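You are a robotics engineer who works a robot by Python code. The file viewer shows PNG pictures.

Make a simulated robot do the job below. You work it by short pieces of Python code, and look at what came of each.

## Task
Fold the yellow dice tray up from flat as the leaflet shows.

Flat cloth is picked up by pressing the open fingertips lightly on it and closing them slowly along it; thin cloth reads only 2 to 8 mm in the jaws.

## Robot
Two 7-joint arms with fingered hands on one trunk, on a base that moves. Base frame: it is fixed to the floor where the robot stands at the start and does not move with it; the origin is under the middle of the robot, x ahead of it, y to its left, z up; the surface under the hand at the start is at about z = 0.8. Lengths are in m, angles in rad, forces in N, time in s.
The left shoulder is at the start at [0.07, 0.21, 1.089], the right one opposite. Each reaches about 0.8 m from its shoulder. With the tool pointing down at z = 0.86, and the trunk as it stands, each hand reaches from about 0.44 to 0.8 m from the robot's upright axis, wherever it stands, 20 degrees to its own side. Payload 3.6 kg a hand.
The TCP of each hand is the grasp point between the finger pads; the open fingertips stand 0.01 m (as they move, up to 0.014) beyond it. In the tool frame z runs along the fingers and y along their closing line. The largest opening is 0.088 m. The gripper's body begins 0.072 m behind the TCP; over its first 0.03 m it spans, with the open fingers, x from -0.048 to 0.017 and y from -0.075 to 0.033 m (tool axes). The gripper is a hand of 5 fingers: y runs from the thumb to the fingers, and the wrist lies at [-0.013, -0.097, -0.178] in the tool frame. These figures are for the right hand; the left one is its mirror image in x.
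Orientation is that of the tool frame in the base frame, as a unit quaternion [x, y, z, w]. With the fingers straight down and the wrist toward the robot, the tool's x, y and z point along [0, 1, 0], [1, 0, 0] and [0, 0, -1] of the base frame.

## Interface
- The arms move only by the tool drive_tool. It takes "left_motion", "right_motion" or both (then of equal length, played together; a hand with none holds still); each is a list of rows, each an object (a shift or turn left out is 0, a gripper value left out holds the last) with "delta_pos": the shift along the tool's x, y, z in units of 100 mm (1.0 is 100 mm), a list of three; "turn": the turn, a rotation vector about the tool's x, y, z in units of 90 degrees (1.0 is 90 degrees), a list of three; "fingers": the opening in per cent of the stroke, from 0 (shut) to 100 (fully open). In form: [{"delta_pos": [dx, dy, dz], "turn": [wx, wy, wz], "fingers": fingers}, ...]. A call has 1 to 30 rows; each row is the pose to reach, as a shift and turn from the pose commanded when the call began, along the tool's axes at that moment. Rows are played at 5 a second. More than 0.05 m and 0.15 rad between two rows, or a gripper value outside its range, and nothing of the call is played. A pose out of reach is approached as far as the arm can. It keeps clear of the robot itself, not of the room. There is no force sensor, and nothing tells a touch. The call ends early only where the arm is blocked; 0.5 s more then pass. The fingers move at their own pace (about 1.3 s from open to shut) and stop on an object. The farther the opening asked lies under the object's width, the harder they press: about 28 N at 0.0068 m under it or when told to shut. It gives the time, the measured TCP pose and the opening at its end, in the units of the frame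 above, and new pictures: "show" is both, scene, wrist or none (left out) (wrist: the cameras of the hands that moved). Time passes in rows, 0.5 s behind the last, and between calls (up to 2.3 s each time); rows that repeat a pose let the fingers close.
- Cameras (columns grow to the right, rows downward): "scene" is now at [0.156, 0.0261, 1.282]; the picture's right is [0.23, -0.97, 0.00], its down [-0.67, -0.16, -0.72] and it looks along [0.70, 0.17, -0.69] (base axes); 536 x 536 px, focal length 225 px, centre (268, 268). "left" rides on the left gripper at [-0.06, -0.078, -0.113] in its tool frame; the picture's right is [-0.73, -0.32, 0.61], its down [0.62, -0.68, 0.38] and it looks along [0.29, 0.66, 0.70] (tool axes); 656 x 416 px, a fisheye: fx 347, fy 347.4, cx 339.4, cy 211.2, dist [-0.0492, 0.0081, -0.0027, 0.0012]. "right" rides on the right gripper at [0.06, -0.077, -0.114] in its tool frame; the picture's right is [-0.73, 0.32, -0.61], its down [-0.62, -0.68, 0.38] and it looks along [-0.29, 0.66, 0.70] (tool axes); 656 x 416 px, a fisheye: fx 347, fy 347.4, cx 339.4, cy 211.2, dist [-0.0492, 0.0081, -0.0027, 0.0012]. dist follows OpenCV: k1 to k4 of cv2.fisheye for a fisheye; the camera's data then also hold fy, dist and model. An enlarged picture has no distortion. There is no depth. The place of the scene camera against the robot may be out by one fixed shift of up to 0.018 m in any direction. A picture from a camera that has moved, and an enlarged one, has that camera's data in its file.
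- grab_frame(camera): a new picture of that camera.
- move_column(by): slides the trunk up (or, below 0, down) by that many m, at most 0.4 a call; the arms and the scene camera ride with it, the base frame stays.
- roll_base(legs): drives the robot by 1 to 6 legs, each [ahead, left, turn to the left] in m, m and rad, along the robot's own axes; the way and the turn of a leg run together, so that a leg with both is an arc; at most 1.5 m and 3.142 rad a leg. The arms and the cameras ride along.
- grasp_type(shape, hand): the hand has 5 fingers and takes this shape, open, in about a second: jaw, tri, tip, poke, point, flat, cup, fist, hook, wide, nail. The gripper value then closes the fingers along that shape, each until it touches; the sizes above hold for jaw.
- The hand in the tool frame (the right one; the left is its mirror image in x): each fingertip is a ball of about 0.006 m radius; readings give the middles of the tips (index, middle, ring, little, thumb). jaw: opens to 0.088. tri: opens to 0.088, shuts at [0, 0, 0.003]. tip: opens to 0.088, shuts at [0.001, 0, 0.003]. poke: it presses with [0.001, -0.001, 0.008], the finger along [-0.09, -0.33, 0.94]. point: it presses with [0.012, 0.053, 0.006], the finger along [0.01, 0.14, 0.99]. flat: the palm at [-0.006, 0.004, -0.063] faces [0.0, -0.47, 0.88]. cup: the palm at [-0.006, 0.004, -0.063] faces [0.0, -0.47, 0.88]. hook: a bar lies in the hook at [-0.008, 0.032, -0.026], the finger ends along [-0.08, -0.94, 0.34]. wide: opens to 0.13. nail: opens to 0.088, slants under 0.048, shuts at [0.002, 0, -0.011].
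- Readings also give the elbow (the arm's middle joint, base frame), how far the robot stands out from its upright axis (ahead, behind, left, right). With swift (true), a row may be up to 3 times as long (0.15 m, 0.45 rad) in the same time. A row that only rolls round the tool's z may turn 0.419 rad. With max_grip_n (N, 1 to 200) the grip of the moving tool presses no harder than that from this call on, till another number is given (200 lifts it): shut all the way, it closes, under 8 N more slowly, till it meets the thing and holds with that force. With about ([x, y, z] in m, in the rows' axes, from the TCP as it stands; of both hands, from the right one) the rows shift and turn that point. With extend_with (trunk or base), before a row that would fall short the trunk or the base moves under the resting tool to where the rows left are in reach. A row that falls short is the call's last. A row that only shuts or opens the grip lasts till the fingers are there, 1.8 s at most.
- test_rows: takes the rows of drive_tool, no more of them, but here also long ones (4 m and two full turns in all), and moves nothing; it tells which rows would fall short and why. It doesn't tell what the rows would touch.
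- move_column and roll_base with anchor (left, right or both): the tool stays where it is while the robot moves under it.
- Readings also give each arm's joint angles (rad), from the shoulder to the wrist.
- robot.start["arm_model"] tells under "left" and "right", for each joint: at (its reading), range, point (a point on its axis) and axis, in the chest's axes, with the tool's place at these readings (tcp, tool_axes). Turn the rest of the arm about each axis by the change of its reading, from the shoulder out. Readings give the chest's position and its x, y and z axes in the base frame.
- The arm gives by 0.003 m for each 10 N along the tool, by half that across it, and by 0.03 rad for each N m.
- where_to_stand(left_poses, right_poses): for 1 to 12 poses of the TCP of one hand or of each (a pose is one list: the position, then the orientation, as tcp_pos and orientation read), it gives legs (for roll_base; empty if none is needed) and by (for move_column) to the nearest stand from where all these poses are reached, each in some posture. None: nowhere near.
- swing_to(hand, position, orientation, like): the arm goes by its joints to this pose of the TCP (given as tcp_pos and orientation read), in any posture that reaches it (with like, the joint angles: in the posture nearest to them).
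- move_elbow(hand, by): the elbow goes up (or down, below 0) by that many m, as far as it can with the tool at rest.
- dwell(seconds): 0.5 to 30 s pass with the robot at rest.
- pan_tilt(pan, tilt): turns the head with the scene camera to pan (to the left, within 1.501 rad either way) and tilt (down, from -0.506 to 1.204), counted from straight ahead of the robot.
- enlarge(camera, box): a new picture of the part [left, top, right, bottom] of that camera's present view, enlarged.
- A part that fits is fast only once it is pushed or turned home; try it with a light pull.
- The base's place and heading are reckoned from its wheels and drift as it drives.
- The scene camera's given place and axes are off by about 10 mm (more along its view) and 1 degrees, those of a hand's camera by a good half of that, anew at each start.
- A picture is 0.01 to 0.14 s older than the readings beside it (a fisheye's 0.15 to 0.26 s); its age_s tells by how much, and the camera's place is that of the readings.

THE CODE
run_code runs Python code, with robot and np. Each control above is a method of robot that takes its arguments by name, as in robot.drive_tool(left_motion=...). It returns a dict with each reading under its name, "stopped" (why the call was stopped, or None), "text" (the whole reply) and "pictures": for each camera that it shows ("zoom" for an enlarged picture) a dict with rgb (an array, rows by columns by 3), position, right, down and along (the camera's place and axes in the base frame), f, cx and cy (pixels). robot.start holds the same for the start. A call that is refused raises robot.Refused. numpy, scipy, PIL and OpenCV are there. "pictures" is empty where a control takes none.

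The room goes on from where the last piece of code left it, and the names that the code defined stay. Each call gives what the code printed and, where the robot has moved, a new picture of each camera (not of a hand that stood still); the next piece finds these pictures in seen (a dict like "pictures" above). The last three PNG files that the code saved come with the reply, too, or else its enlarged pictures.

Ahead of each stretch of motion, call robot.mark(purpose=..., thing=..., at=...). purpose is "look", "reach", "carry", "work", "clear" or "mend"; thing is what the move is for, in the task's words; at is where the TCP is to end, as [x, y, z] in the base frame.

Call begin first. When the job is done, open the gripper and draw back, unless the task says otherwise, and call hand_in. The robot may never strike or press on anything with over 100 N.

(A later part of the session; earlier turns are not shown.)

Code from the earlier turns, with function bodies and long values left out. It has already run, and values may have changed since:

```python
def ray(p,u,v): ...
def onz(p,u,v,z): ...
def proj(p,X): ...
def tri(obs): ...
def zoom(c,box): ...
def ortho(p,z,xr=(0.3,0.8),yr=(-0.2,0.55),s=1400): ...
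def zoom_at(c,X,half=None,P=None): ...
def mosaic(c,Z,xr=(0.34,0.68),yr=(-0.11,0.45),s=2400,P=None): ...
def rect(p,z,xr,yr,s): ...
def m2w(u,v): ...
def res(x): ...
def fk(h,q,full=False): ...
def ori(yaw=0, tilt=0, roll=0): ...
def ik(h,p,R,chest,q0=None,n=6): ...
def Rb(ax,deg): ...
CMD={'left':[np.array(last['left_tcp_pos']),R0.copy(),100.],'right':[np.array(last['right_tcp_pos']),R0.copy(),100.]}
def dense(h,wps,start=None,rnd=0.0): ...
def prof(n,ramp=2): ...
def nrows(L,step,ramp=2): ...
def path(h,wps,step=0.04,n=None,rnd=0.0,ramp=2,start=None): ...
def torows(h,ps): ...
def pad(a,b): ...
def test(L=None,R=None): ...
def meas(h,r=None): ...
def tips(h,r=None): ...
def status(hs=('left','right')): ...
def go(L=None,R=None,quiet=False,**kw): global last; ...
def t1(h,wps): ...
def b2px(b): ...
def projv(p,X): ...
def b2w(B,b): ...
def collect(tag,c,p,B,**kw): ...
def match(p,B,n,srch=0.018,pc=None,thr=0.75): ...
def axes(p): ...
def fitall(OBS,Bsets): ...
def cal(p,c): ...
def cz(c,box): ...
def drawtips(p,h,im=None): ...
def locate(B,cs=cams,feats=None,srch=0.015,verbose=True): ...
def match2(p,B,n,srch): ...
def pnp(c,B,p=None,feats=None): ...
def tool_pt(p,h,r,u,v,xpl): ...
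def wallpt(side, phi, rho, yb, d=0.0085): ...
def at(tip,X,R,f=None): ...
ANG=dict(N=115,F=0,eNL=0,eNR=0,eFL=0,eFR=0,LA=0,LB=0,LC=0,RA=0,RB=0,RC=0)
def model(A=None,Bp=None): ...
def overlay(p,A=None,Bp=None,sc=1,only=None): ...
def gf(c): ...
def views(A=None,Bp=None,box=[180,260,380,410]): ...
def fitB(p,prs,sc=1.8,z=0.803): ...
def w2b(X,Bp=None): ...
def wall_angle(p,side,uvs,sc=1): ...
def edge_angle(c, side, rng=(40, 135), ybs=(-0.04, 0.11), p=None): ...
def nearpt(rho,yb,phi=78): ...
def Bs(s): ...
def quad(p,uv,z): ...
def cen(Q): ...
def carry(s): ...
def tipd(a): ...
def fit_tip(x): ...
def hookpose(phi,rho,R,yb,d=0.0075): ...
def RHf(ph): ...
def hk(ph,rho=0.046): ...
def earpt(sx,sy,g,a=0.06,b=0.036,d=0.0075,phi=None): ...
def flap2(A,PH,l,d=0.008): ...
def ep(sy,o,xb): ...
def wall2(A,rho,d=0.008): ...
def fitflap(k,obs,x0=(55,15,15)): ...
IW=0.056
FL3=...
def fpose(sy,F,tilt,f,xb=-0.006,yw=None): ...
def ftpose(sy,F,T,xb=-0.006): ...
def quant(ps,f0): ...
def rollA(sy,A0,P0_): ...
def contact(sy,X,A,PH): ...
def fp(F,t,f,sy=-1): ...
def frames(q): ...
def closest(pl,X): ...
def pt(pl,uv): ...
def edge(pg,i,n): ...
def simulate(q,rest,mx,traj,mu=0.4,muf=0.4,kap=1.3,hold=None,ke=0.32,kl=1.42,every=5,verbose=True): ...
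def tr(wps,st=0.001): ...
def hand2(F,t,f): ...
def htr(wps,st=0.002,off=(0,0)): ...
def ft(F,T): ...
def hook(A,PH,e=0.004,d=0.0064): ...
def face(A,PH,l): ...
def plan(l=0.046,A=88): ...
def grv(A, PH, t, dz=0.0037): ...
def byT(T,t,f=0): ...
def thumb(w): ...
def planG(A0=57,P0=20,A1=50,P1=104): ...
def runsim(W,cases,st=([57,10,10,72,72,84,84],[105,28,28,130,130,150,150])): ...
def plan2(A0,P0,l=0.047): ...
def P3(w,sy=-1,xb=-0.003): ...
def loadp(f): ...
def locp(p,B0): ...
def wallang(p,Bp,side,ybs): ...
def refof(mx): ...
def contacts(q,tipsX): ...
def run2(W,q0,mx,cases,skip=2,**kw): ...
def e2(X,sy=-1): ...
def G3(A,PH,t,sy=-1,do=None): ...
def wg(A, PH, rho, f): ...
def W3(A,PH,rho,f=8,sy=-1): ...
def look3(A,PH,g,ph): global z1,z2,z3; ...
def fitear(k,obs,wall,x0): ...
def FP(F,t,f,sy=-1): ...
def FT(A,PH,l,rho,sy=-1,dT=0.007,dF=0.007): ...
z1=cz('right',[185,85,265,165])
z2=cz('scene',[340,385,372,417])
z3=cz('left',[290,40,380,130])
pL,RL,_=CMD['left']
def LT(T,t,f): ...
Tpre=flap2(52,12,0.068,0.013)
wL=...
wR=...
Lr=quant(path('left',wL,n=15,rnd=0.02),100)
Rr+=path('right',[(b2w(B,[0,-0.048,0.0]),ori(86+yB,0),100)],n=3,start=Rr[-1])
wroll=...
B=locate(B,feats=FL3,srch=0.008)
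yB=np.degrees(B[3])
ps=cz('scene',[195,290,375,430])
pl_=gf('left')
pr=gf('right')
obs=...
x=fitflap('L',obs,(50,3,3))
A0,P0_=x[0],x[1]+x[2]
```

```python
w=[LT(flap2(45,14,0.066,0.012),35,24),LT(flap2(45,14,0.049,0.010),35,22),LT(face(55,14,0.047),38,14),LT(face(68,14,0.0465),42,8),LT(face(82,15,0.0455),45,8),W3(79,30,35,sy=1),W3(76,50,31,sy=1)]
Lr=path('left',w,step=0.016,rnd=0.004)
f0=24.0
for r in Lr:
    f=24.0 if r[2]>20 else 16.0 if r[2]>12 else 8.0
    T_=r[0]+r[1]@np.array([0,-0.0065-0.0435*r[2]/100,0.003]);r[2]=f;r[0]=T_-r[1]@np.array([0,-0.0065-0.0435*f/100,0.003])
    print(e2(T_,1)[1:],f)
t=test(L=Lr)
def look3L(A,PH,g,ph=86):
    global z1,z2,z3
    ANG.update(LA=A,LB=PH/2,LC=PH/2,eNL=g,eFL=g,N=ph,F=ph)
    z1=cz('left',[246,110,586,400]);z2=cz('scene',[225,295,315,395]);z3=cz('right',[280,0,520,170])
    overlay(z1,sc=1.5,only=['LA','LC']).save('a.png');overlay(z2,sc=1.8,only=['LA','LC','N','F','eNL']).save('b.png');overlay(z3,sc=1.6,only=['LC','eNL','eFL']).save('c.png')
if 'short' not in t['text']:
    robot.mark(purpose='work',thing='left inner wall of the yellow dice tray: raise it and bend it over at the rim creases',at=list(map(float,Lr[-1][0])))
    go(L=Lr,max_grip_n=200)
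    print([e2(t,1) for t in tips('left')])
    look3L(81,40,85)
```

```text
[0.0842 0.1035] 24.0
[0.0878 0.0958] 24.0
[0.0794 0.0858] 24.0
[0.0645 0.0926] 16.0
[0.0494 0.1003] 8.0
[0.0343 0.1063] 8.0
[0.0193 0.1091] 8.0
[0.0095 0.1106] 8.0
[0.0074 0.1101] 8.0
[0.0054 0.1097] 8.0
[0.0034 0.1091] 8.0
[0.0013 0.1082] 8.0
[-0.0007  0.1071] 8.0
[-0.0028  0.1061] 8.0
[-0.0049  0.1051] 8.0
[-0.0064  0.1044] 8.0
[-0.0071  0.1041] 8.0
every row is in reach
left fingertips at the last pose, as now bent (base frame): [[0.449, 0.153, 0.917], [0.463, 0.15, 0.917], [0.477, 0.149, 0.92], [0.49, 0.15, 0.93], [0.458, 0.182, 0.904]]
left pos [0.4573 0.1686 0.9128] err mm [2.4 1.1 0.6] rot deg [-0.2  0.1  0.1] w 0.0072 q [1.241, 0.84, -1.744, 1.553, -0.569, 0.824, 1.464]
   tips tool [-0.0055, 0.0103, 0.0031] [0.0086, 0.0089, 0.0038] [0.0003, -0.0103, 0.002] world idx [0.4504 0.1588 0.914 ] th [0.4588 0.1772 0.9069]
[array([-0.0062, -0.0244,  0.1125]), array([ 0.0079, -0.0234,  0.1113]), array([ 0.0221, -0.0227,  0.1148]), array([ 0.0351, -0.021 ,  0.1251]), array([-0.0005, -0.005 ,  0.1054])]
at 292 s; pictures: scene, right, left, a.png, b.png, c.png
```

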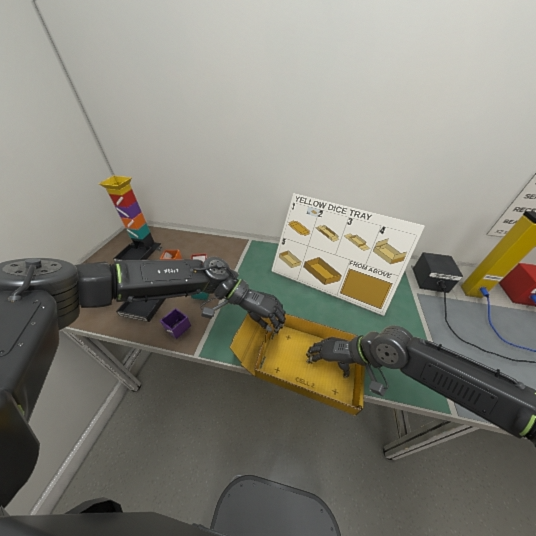

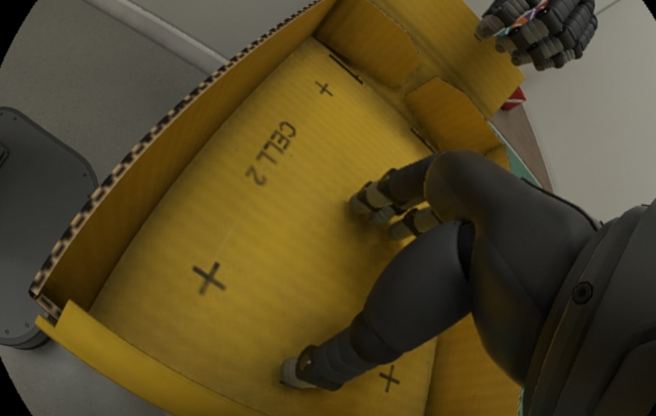

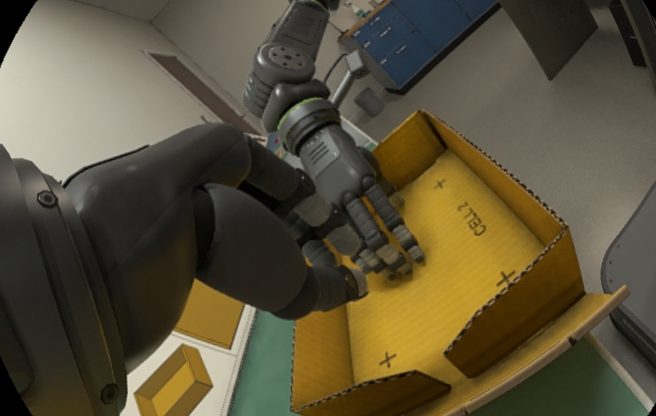

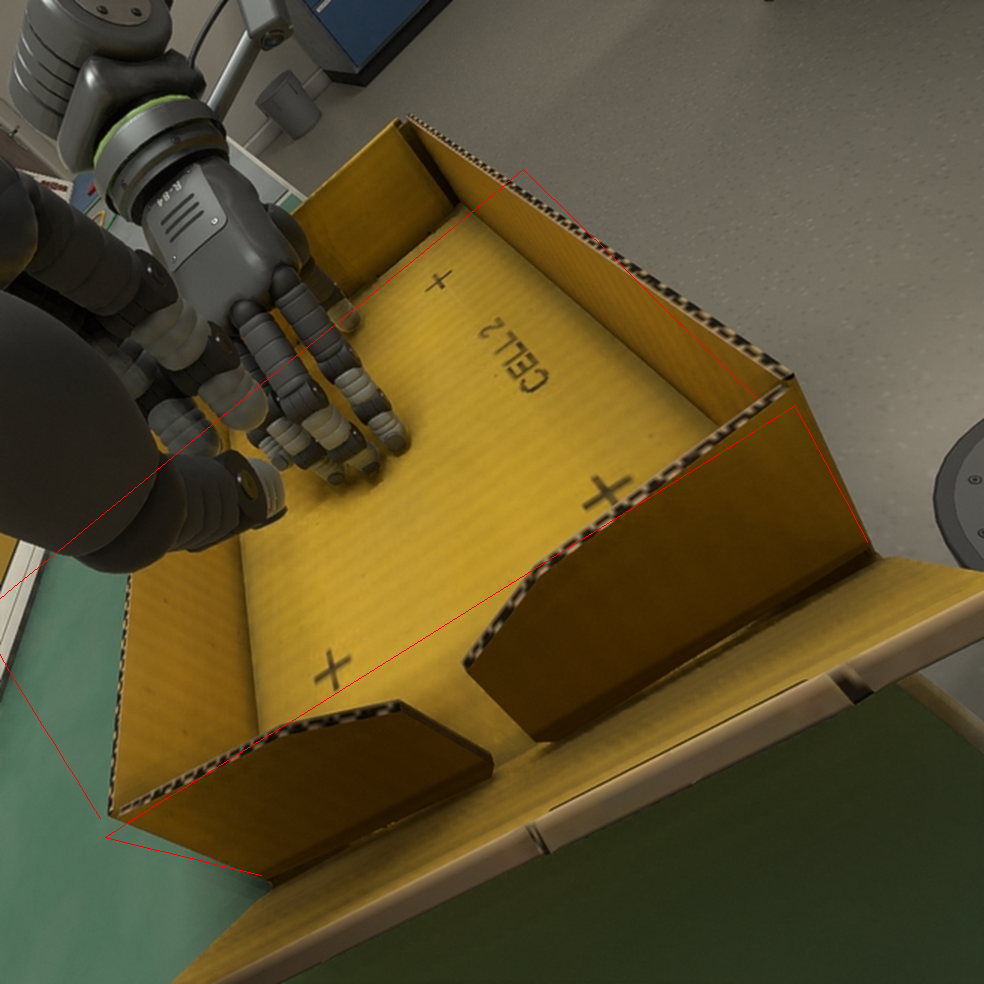

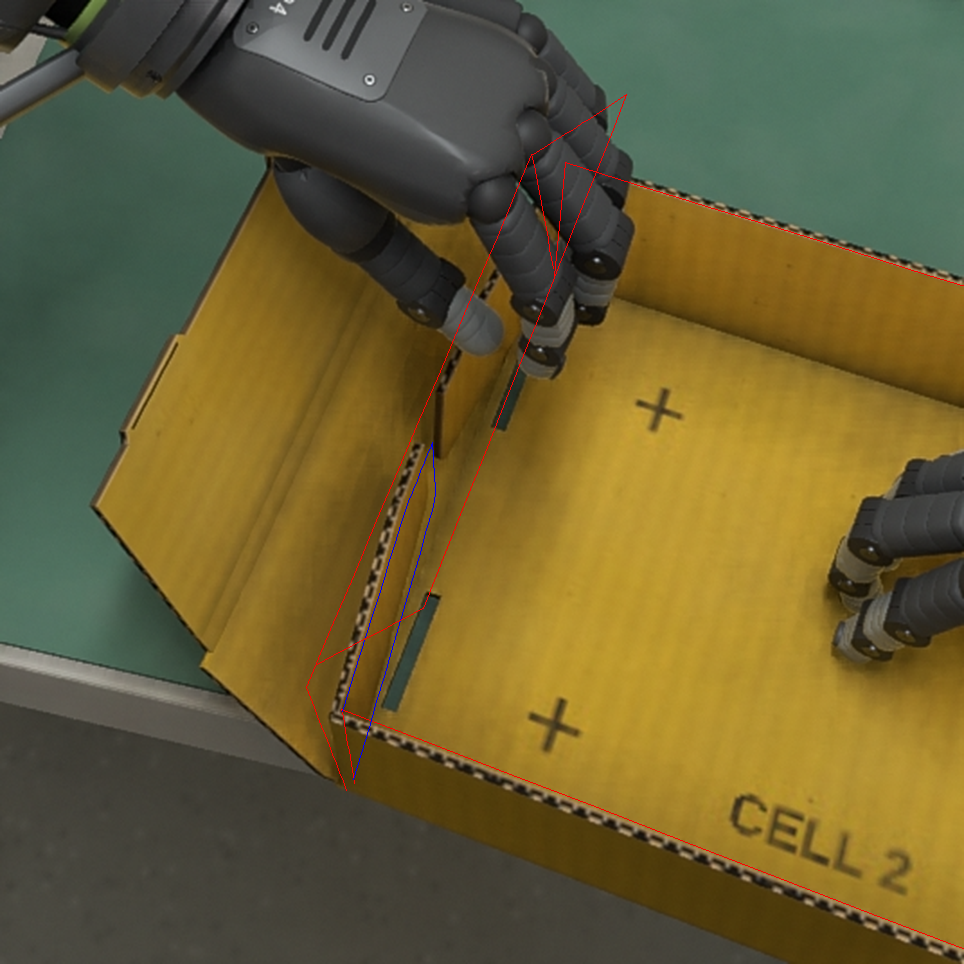

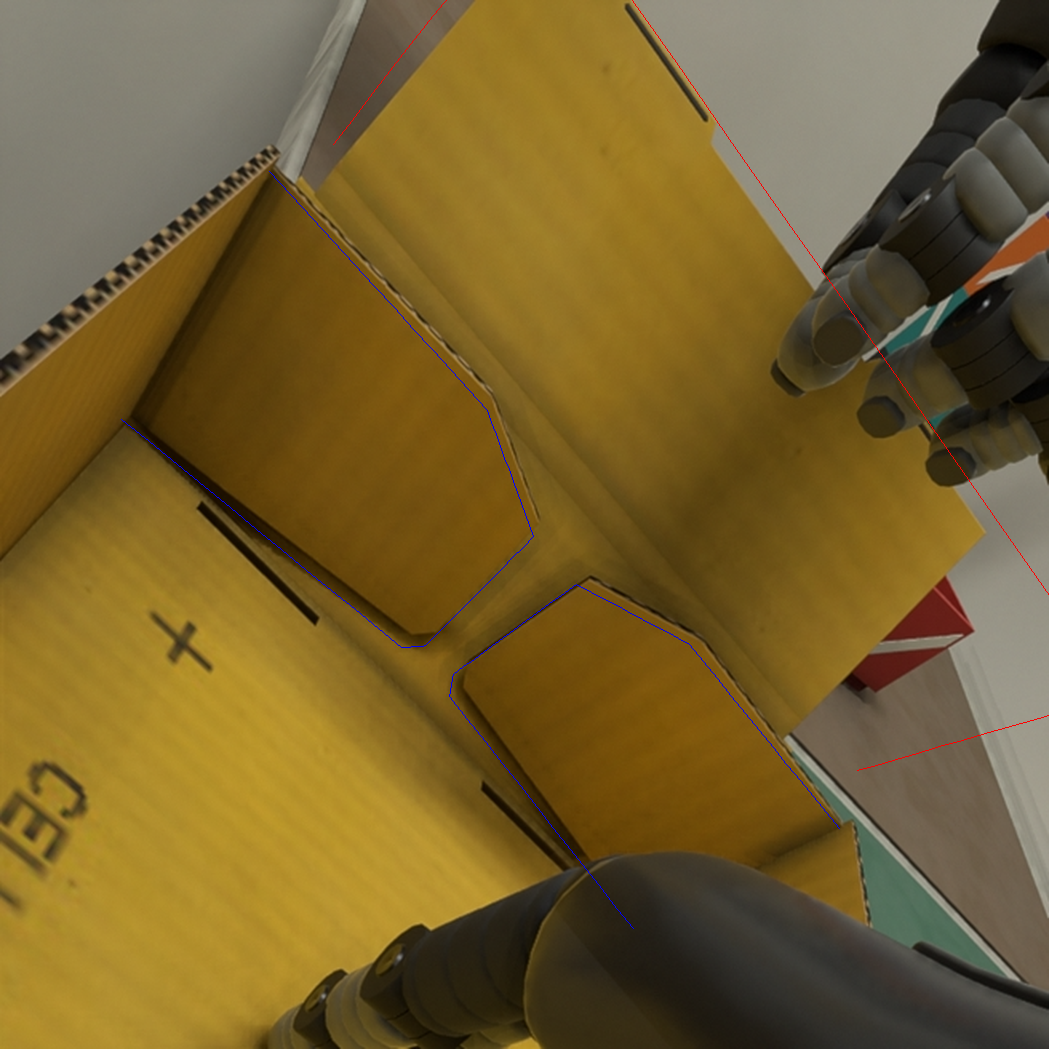

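```python
pr=gf('right');pl_=gf('left')
obs=[(z2,1.8,'C',1,(97,505)),(z2,1.8,'A',1,(205,667)),(z3,1.6,'C',2,(986,532)),(pl_,1,'C',1,(625,285))]
x=fitflap('L',obs,(50,6,6));A0,P0_=x[0],x[1]+x[2];E0=flap2(A0,P0_,IW,0);print(E0)
w=[LT((0.022,0.124),26,16),LT(E0+[0.004,0.022],31,24),LT(flap2(A0,P0_,0.068,0.013),35,24),LT(flap2(A0,P0_,0.044,0.009),35,24)]
Lr=quant(path('left',w,step=0.018,rnd=0.008),8.0);Lr[-1][2]=Lr[-2][2]=Lr[-3][2]=Lr[-4][2]
for r in Lr: print(e2(r[0]+r[1]@np.array([0,-0.0065-0.0435*r[2]/100,0.003]),1)[1:],round(r[2]))
t=test(L=Lr)
if 'short' not in t['text']:
    robot.mark(purpose='mend',thing='left inner wall of the yellow dice tray: get the thumb behind it again',at=list(map(float,Lr[-1][0])))
    go(L=Lr)
    print([np.round(contact(1,t,A0,P0_),4) for t in tips('left')])
    look3L(A0,P0_,80)
```

```text
[50.1  6.7  4.9] [ 0.2 -0.4  1.6  1.3  1.  -5.1  5.1 -0.5 -0.4]
[0.0679 0.0998]
[-0.003   0.1075] 8
[0.0052 0.1142] 8
[0.0209 0.1214] 16
[0.0359 0.1239] 16
[0.0539 0.1226] 21
[0.0687 0.1205] 21
[0.0785 0.1109] 21
[0.0782 0.0985] 21
[0.0724 0.09  ] 21
[0.0691 0.0857] 21
every row is in reach
left fingertips at the last pose, as now bent (base frame): [[0.46, 0.231, 0.903], [0.474, 0.23, 0.902], [0.488, 0.23, 0.905], [0.501, 0.231, 0.915], [0.467, 0.247, 0.892]]
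left pos [0.4655 0.2384 0.9002] err mm [ 0.5 -1.5  1.5] rot deg [-0.1  0.  -0. ] w 0.0182 q [1.066, 0.881, -1.604, 1.269, -0.347, 1.161, 1.155]
   tips tool [-0.0044, 0.0149, 0.0033] [0.0085, 0.0149, 0.0026] [0.0001, -0.0163, 0.0033] world idx [0.4592 0.2251 0.9061] th [0.4672 0.2497 0.8881]
[array([ 0.0482, -0.0246]), array([ 0.0489, -0.0245]), array([ 0.0513, -0.0252]), array([ 0.0621, -0.0255]), array([0.0444, 0.0064])]
at 298 s; pictures: scene, left, a.png, b.png, c.png
```

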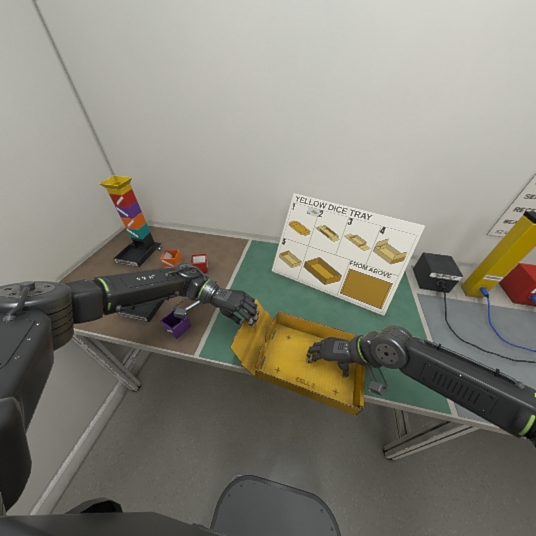

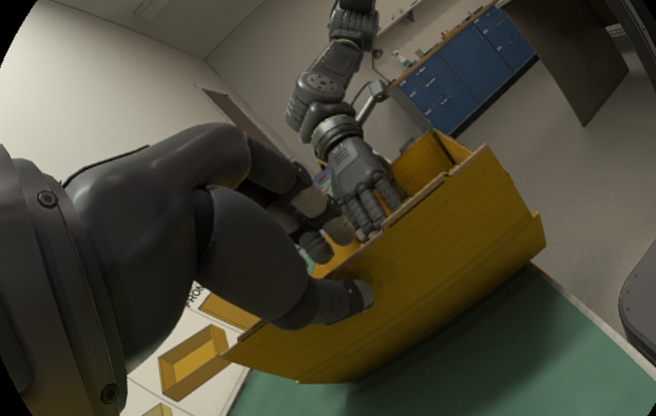

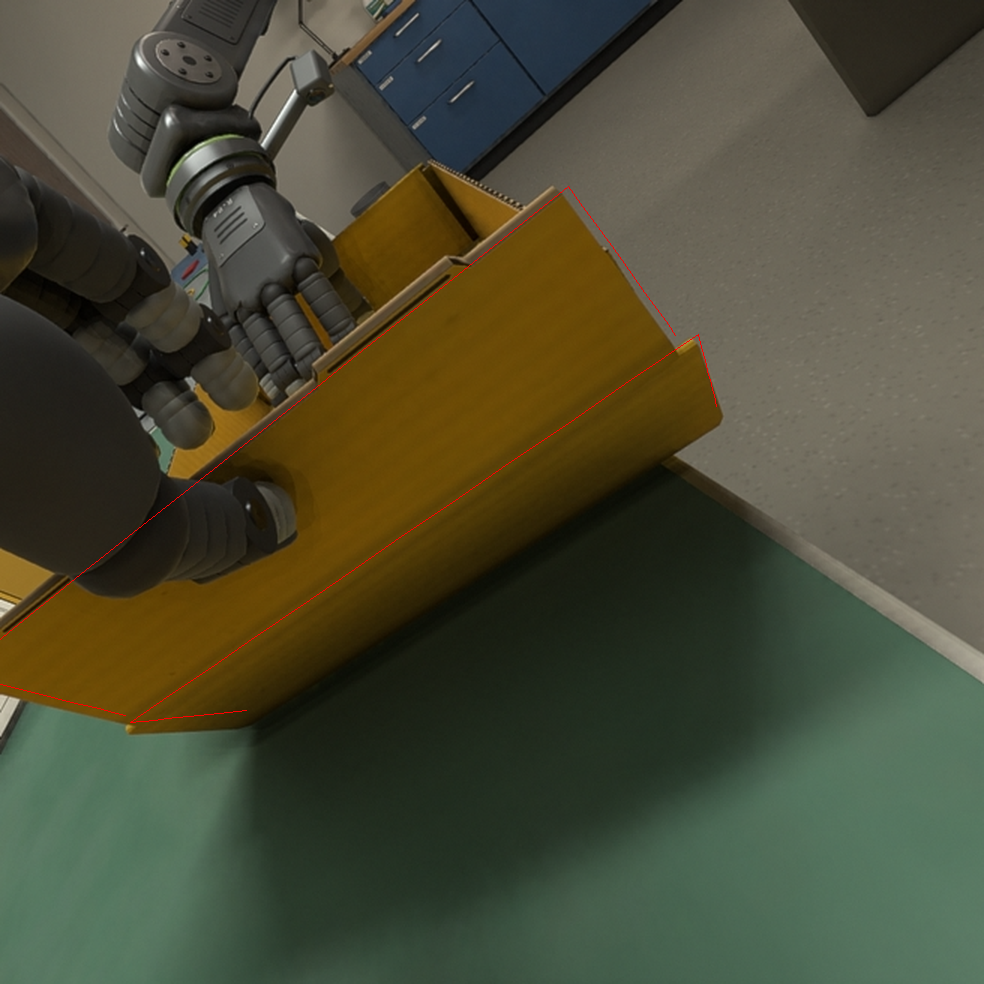

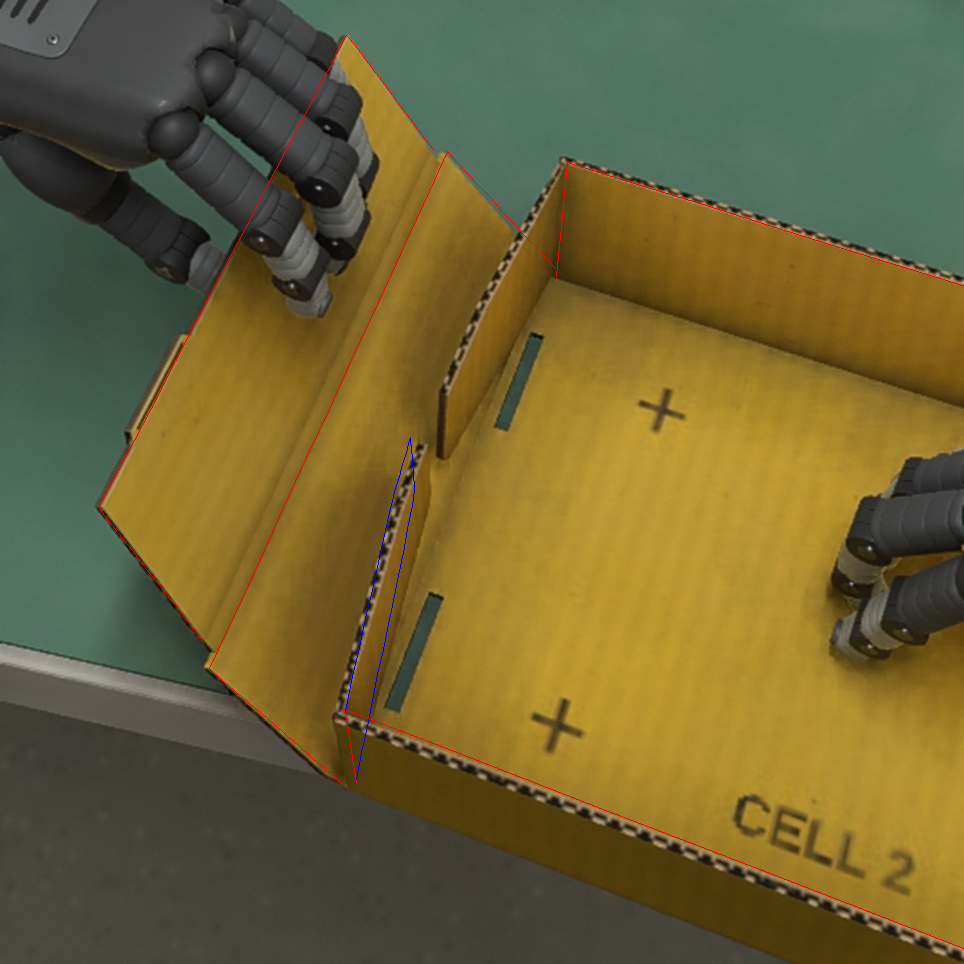

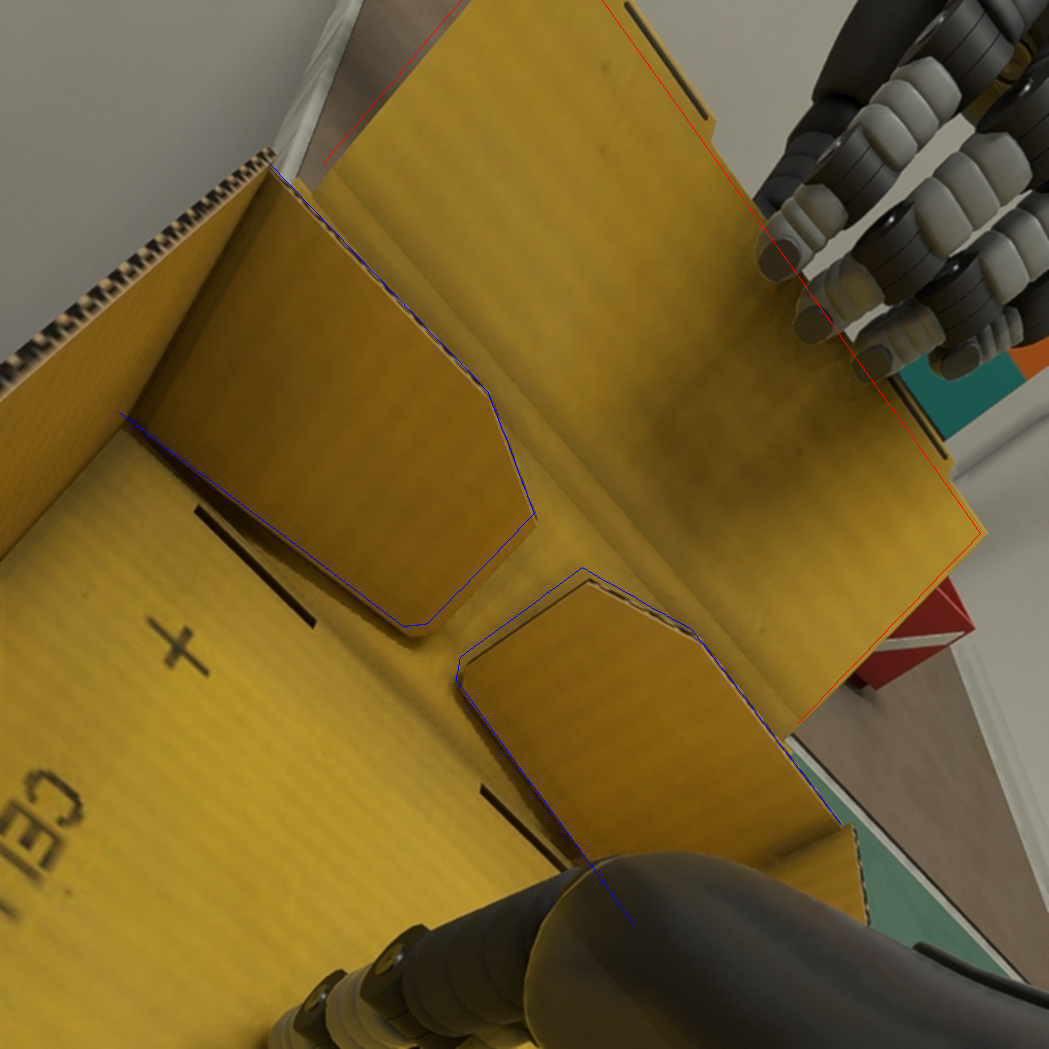

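```python
w=[LT(face(58,13,0.043),37,21),LT(face(70,13,0.043),40,16),LT(face(82,15,0.043),43,16)]
Lr=path('left',w,step=0.014,rnd=0.004)
def setf(r,f):
    T_=r[0]+r[1]@np.array([0,-0.0065-0.0435*r[2]/100,0.003]);return [T_-r[1]@np.array([0,-0.0065-0.0435*f/100,0.003]),r[1],f]
f0=CMD['left'][2]
Lr=[setf(r,f0 if r[2]>18.5 else 16.0) for r in Lr]
Lr+=[list(LT(face(81,19,0.0435),43,8))]*2
for r in Lr: print(e2(r[0]+r[1]@np.array([0,-0.0065-0.0435*r[2]/100,0.003]),1)[1:],round(r[2]))
t=test(L=Lr)
if 'short' not in t['text']:
    robot.mark(purpose='work',thing='left end wall and inner wall of the yellow dice tray: raise them and hook the tip edge',at=list(map(float,Lr[-1][0])))
    go(L=Lr)
    print([e2(t,1) for t in tips('left')])
    look3L(82,16,85)
```

```text
[0.0656 0.0878] 21
[0.0585 0.0918] 21
[0.0468 0.0976] 21
[0.0345 0.1029] 16
[0.0225 0.1058] 16
[0.0145 0.1075] 16
[0.0105 0.1083] 16
[0.0091 0.1087] 8
[0.0091 0.1087] 8
every row is in reach
left fingertips at the last pose, as now bent (base frame): [[0.452, 0.175, 0.928], [0.466, 0.173, 0.928], [0.48, 0.172, 0.931], [0.494, 0.176, 0.939], [0.46, 0.196, 0.907]]
left pos [0.4578 0.1865 0.9213] err mm [0.3 0.3 2.1] rot deg [-0.1  0.2  0.1] w 0.0079 q [1.044, 0.836, -1.588, 1.337, -0.23, 1.112, 1.129]
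   tips tool [-0.0049, 0.0088, 0.0036] [0.0086, 0.0093, 0.0032] [-0.0001, -0.0106, 0.0026] world idx [0.4517 0.1784 0.9247] th [0.4585 0.1924 0.9122]
[array([-0.0076, -0.0048,  0.1232]), array([ 0.0059, -0.0049,  0.1238]), array([ 0.0195, -0.0036,  0.1262]), array([0.0329, 0.0022, 0.1349]), array([-0.0029,  0.0101,  0.1107])]
at 302 s; pictures: scene, left, a.png, b.png, c.png
```

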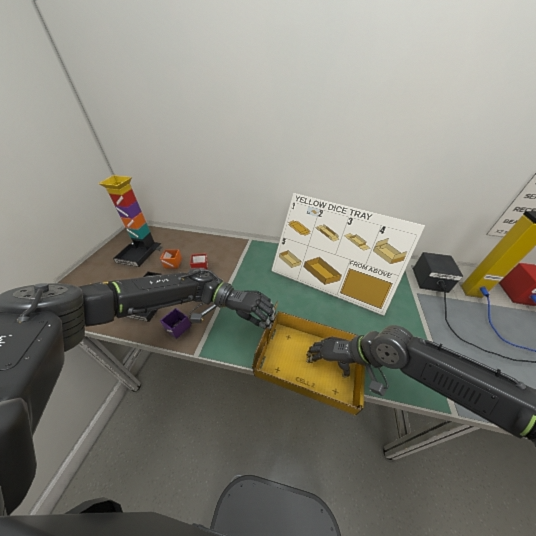

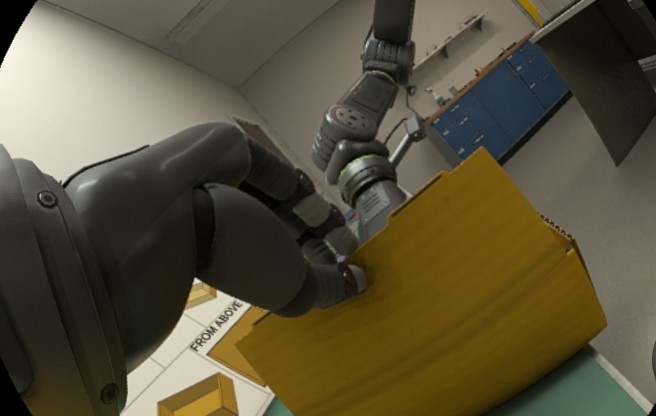

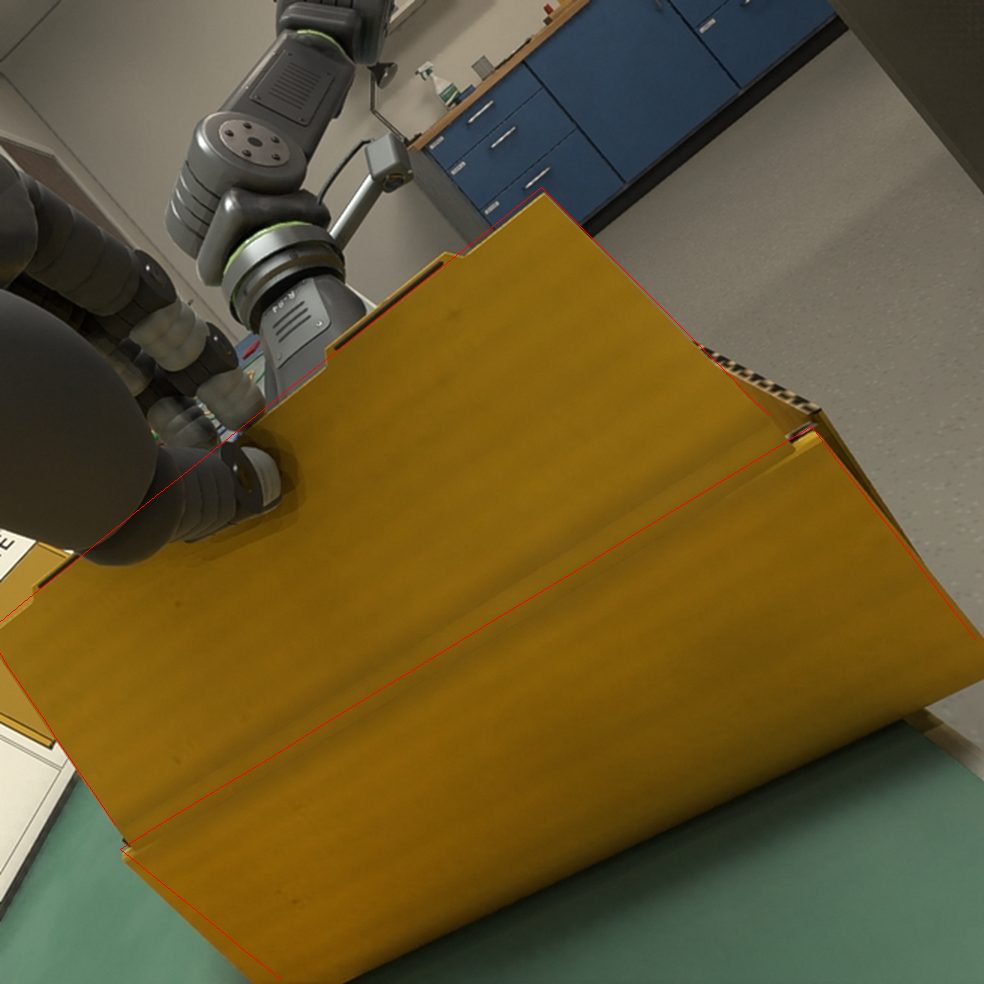

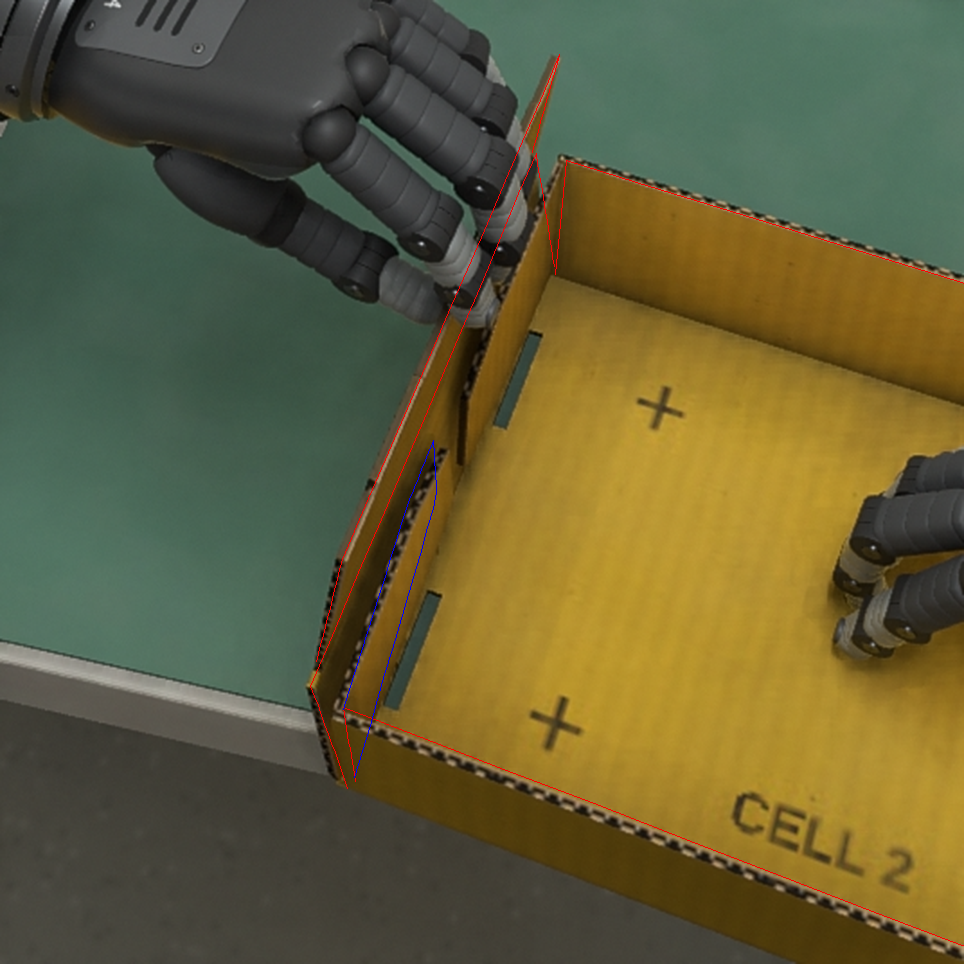

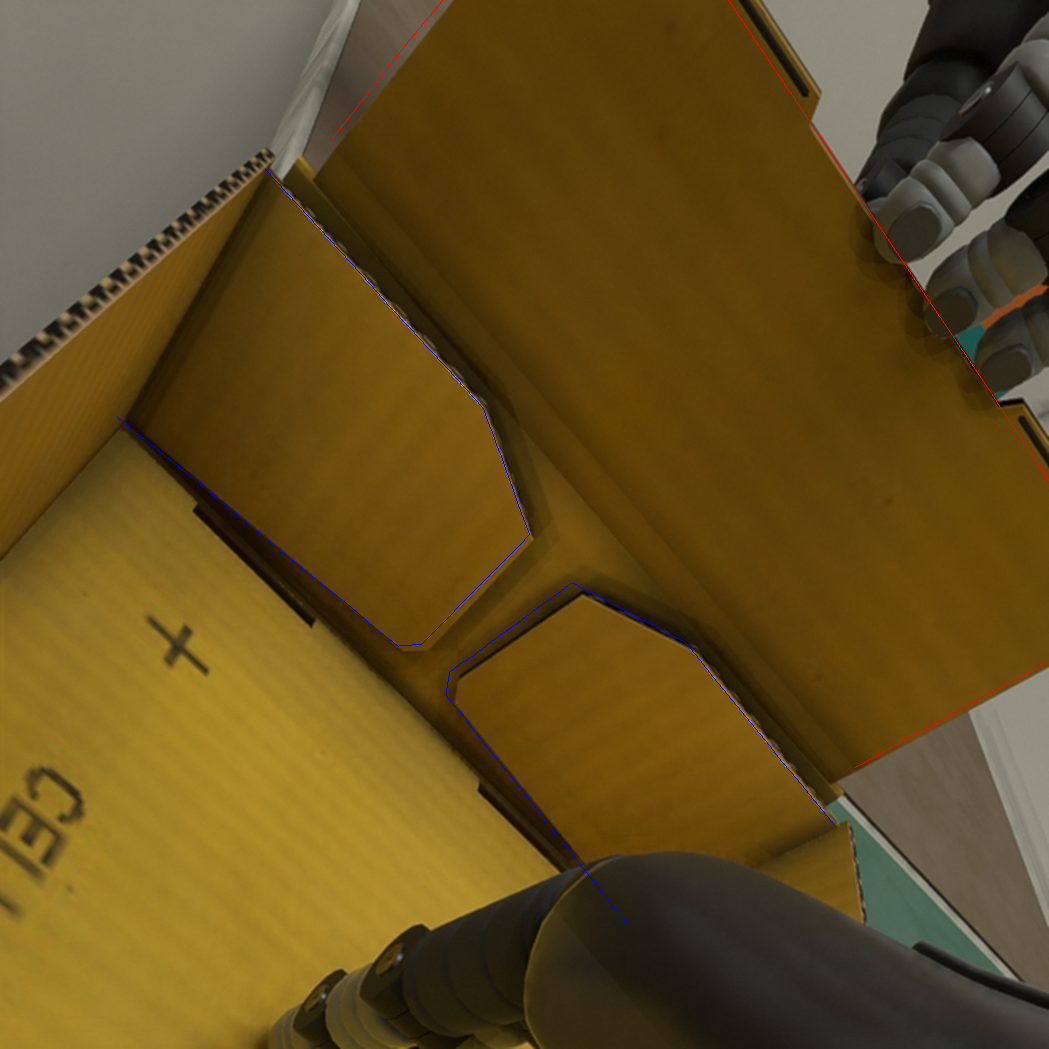

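```python
w=[W3(80,30,37,sy=1),W3(77,50,32,sy=1),W3(76,72,27,sy=1)]
Lr=path('left',w,step=0.017,rnd=0.004);Lr=[[p,R,8.0] for p,R,f in Lr];print(len(Lr))
t=test(L=Lr)
if 'short' not in t['text']:
    robot.mark(purpose='work',thing='left inner wall of the yellow dice tray: bend it over at the rim creases',at=list(map(float,Lr[-1][0])))
    go(L=Lr)
    print([e2(t,1) for t in tips('left')])
    look3L(81,61,86)
```

```text
15
every row is in reach
left fingertips at the last pose, as now bent (base frame): [[0.447, 0.143, 0.897], [0.461, 0.141, 0.897], [0.476, 0.139, 0.9], [0.488, 0.136, 0.91], [0.455, 0.162, 0.897]]
left pos [0.4533 0.152  0.9018] err mm [0.6 0.5 3.5] rot deg [-0.1 -0.2 -0.2] w 0.0094 q [1.534, 0.702, -2.065, 1.679, -0.841, 0.628, 1.859]
   tips tool [-0.005, 0.0081, 0.003] [0.0084, 0.01, 0.003] [-0.0002, -0.0088, 0.0021] world idx [0.4472 0.1445 0.8995] th [0.4543 0.1605 0.8989]
[array([-0.0075, -0.039 ,  0.098 ]), array([ 0.0059, -0.0409,  0.0982]), array([ 0.0219, -0.0395,  0.1006]), array([ 0.033 , -0.0385,  0.1111]), array([-0.0026, -0.0221,  0.0974])]
at 308 s; pictures: scene, left, a.png, b.png, c.png
```

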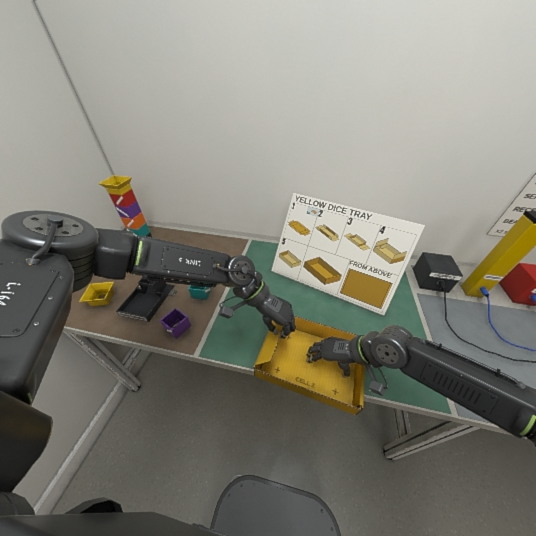

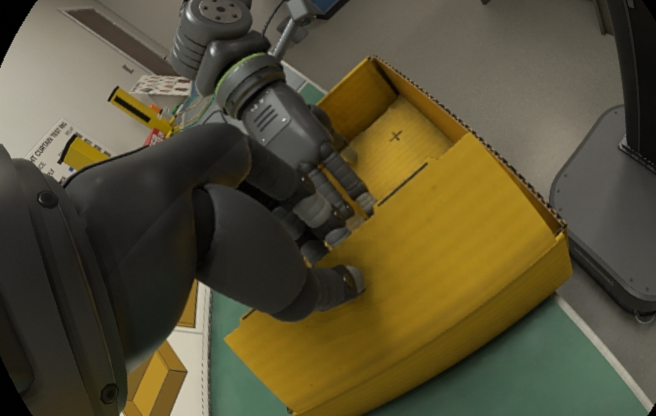

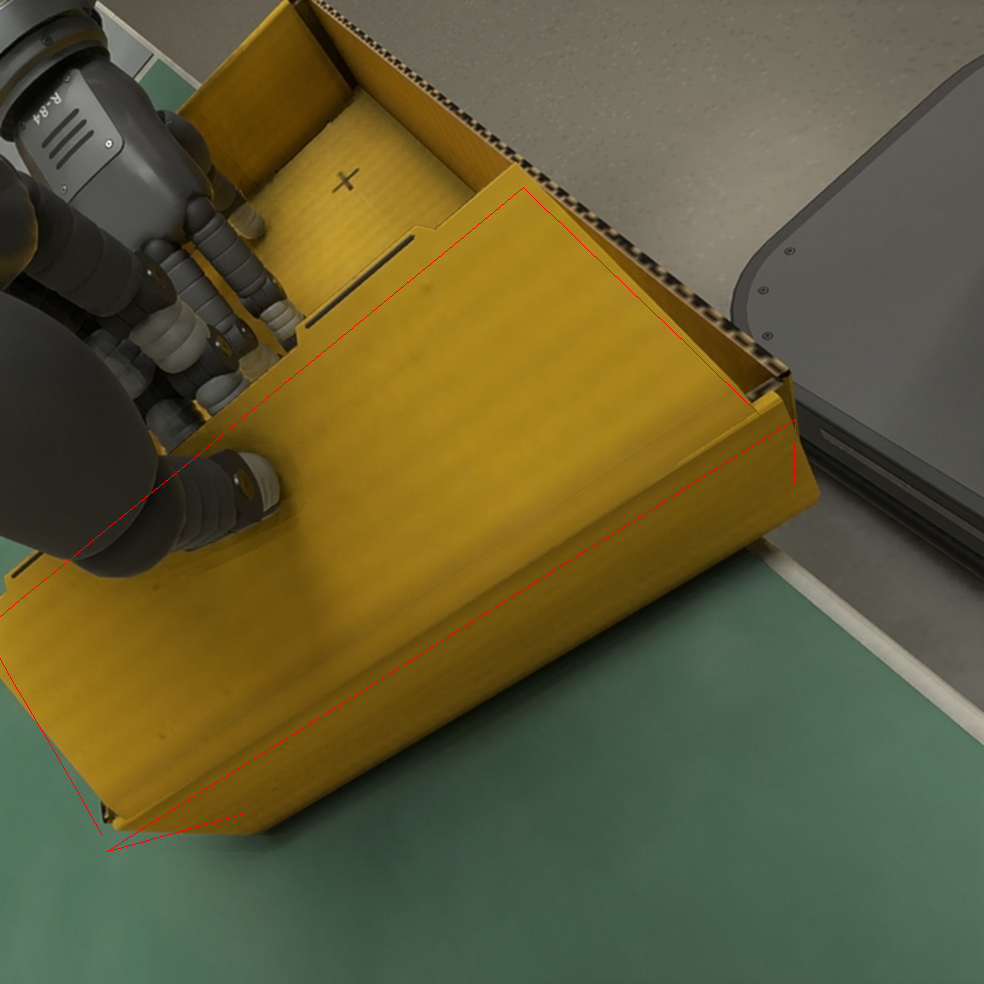

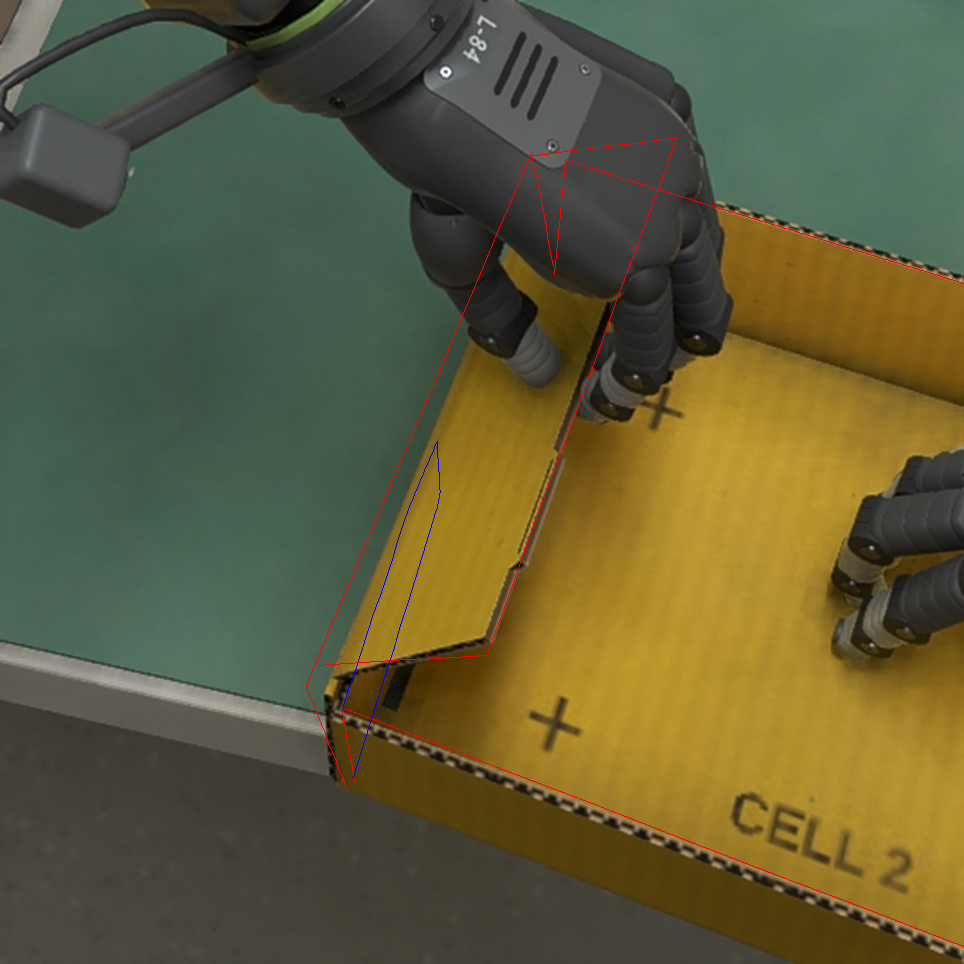

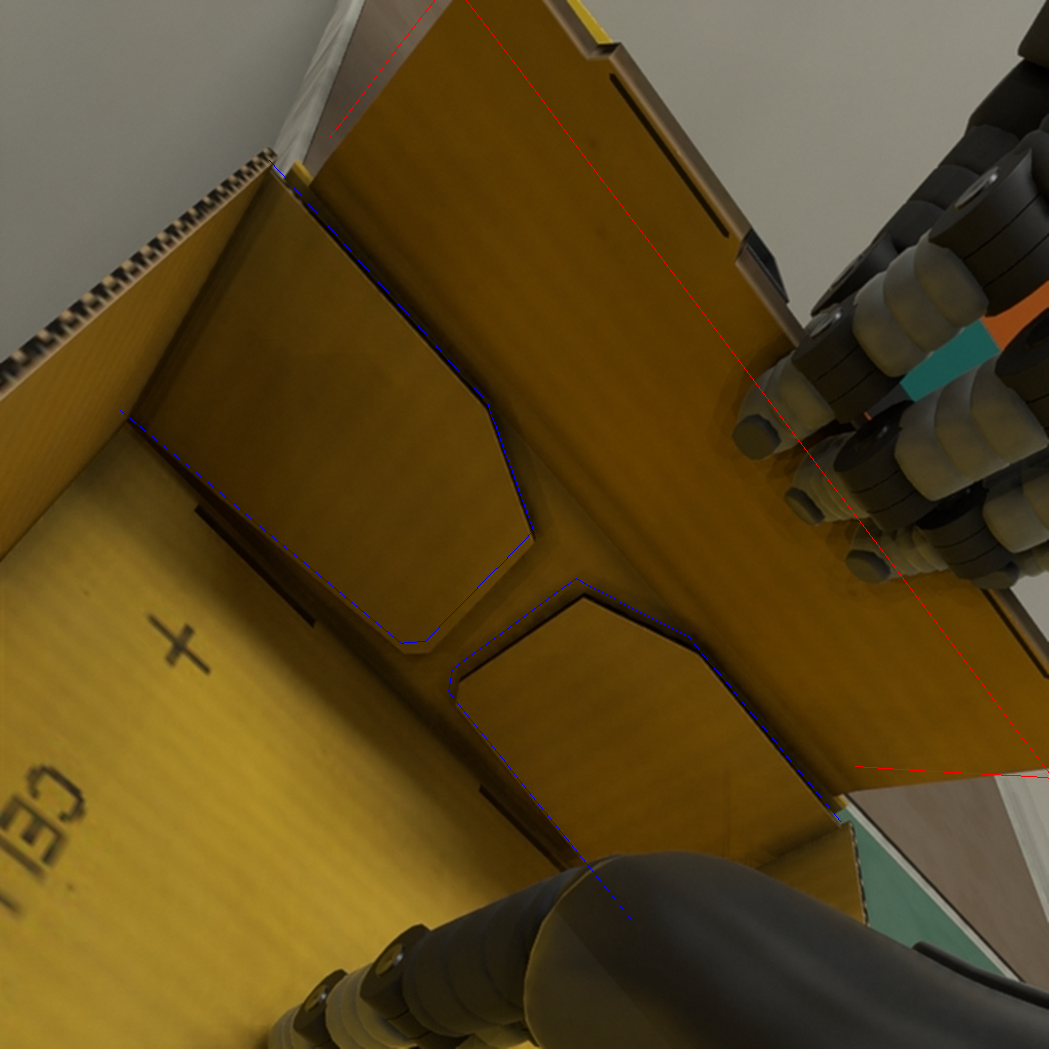

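```python
w=[W3(75,88,20,sy=1),W3(78,101,14,sy=1),W3(80,113,8,sy=1),LT(face(82,124,0.043),-22,8)]
Lr=path('left',w,step=0.017,rnd=0.004);Lr=[[p,R,8.0] for p,R,f in Lr];print(len(Lr))
t=test(L=Lr)
if 'short' not in t['text']:
    robot.mark(purpose='work',thing='left inner wall of the yellow dice tray: roll it down over the ears',at=list(map(float,Lr[-1][0])))
    go(L=Lr)
    print([e2(t,1) for t in tips('left')])
    look3L(84,113,88)
```

```text
12
every row is in reach
left fingertips at the last pose, as now bent (base frame): [[0.446, 0.129, 0.846], [0.459, 0.127, 0.846], [0.473, 0.125, 0.848], [0.485, 0.118, 0.858], [0.453, 0.143, 0.854]]
left pos [0.4529 0.1326 0.8545] err mm [ 2.7 -1.4  3.8] rot deg [-0.  -0.   0.2] w 0.0064 q [1.644, 0.323, -2.295, 1.618, -1.33, 0.639, 2.548]
   tips tool [-0.005, 0.0081, 0.003] [0.0085, 0.0068, 0.0022] [0.0005, -0.0014, -0.0011] world idx [0.4471 0.1269 0.8487] th [0.4535 0.1334 0.856 ]
[array([-0.0051, -0.0564,  0.0472]), array([ 0.0084, -0.0554,  0.0484]), array([ 0.0231, -0.053 ,  0.0516]), array([ 0.0345, -0.0592,  0.0598]), array([ 0.0003, -0.0491,  0.0545])]
at 313 s; pictures: scene, left, a.png, b.png, c.png
```

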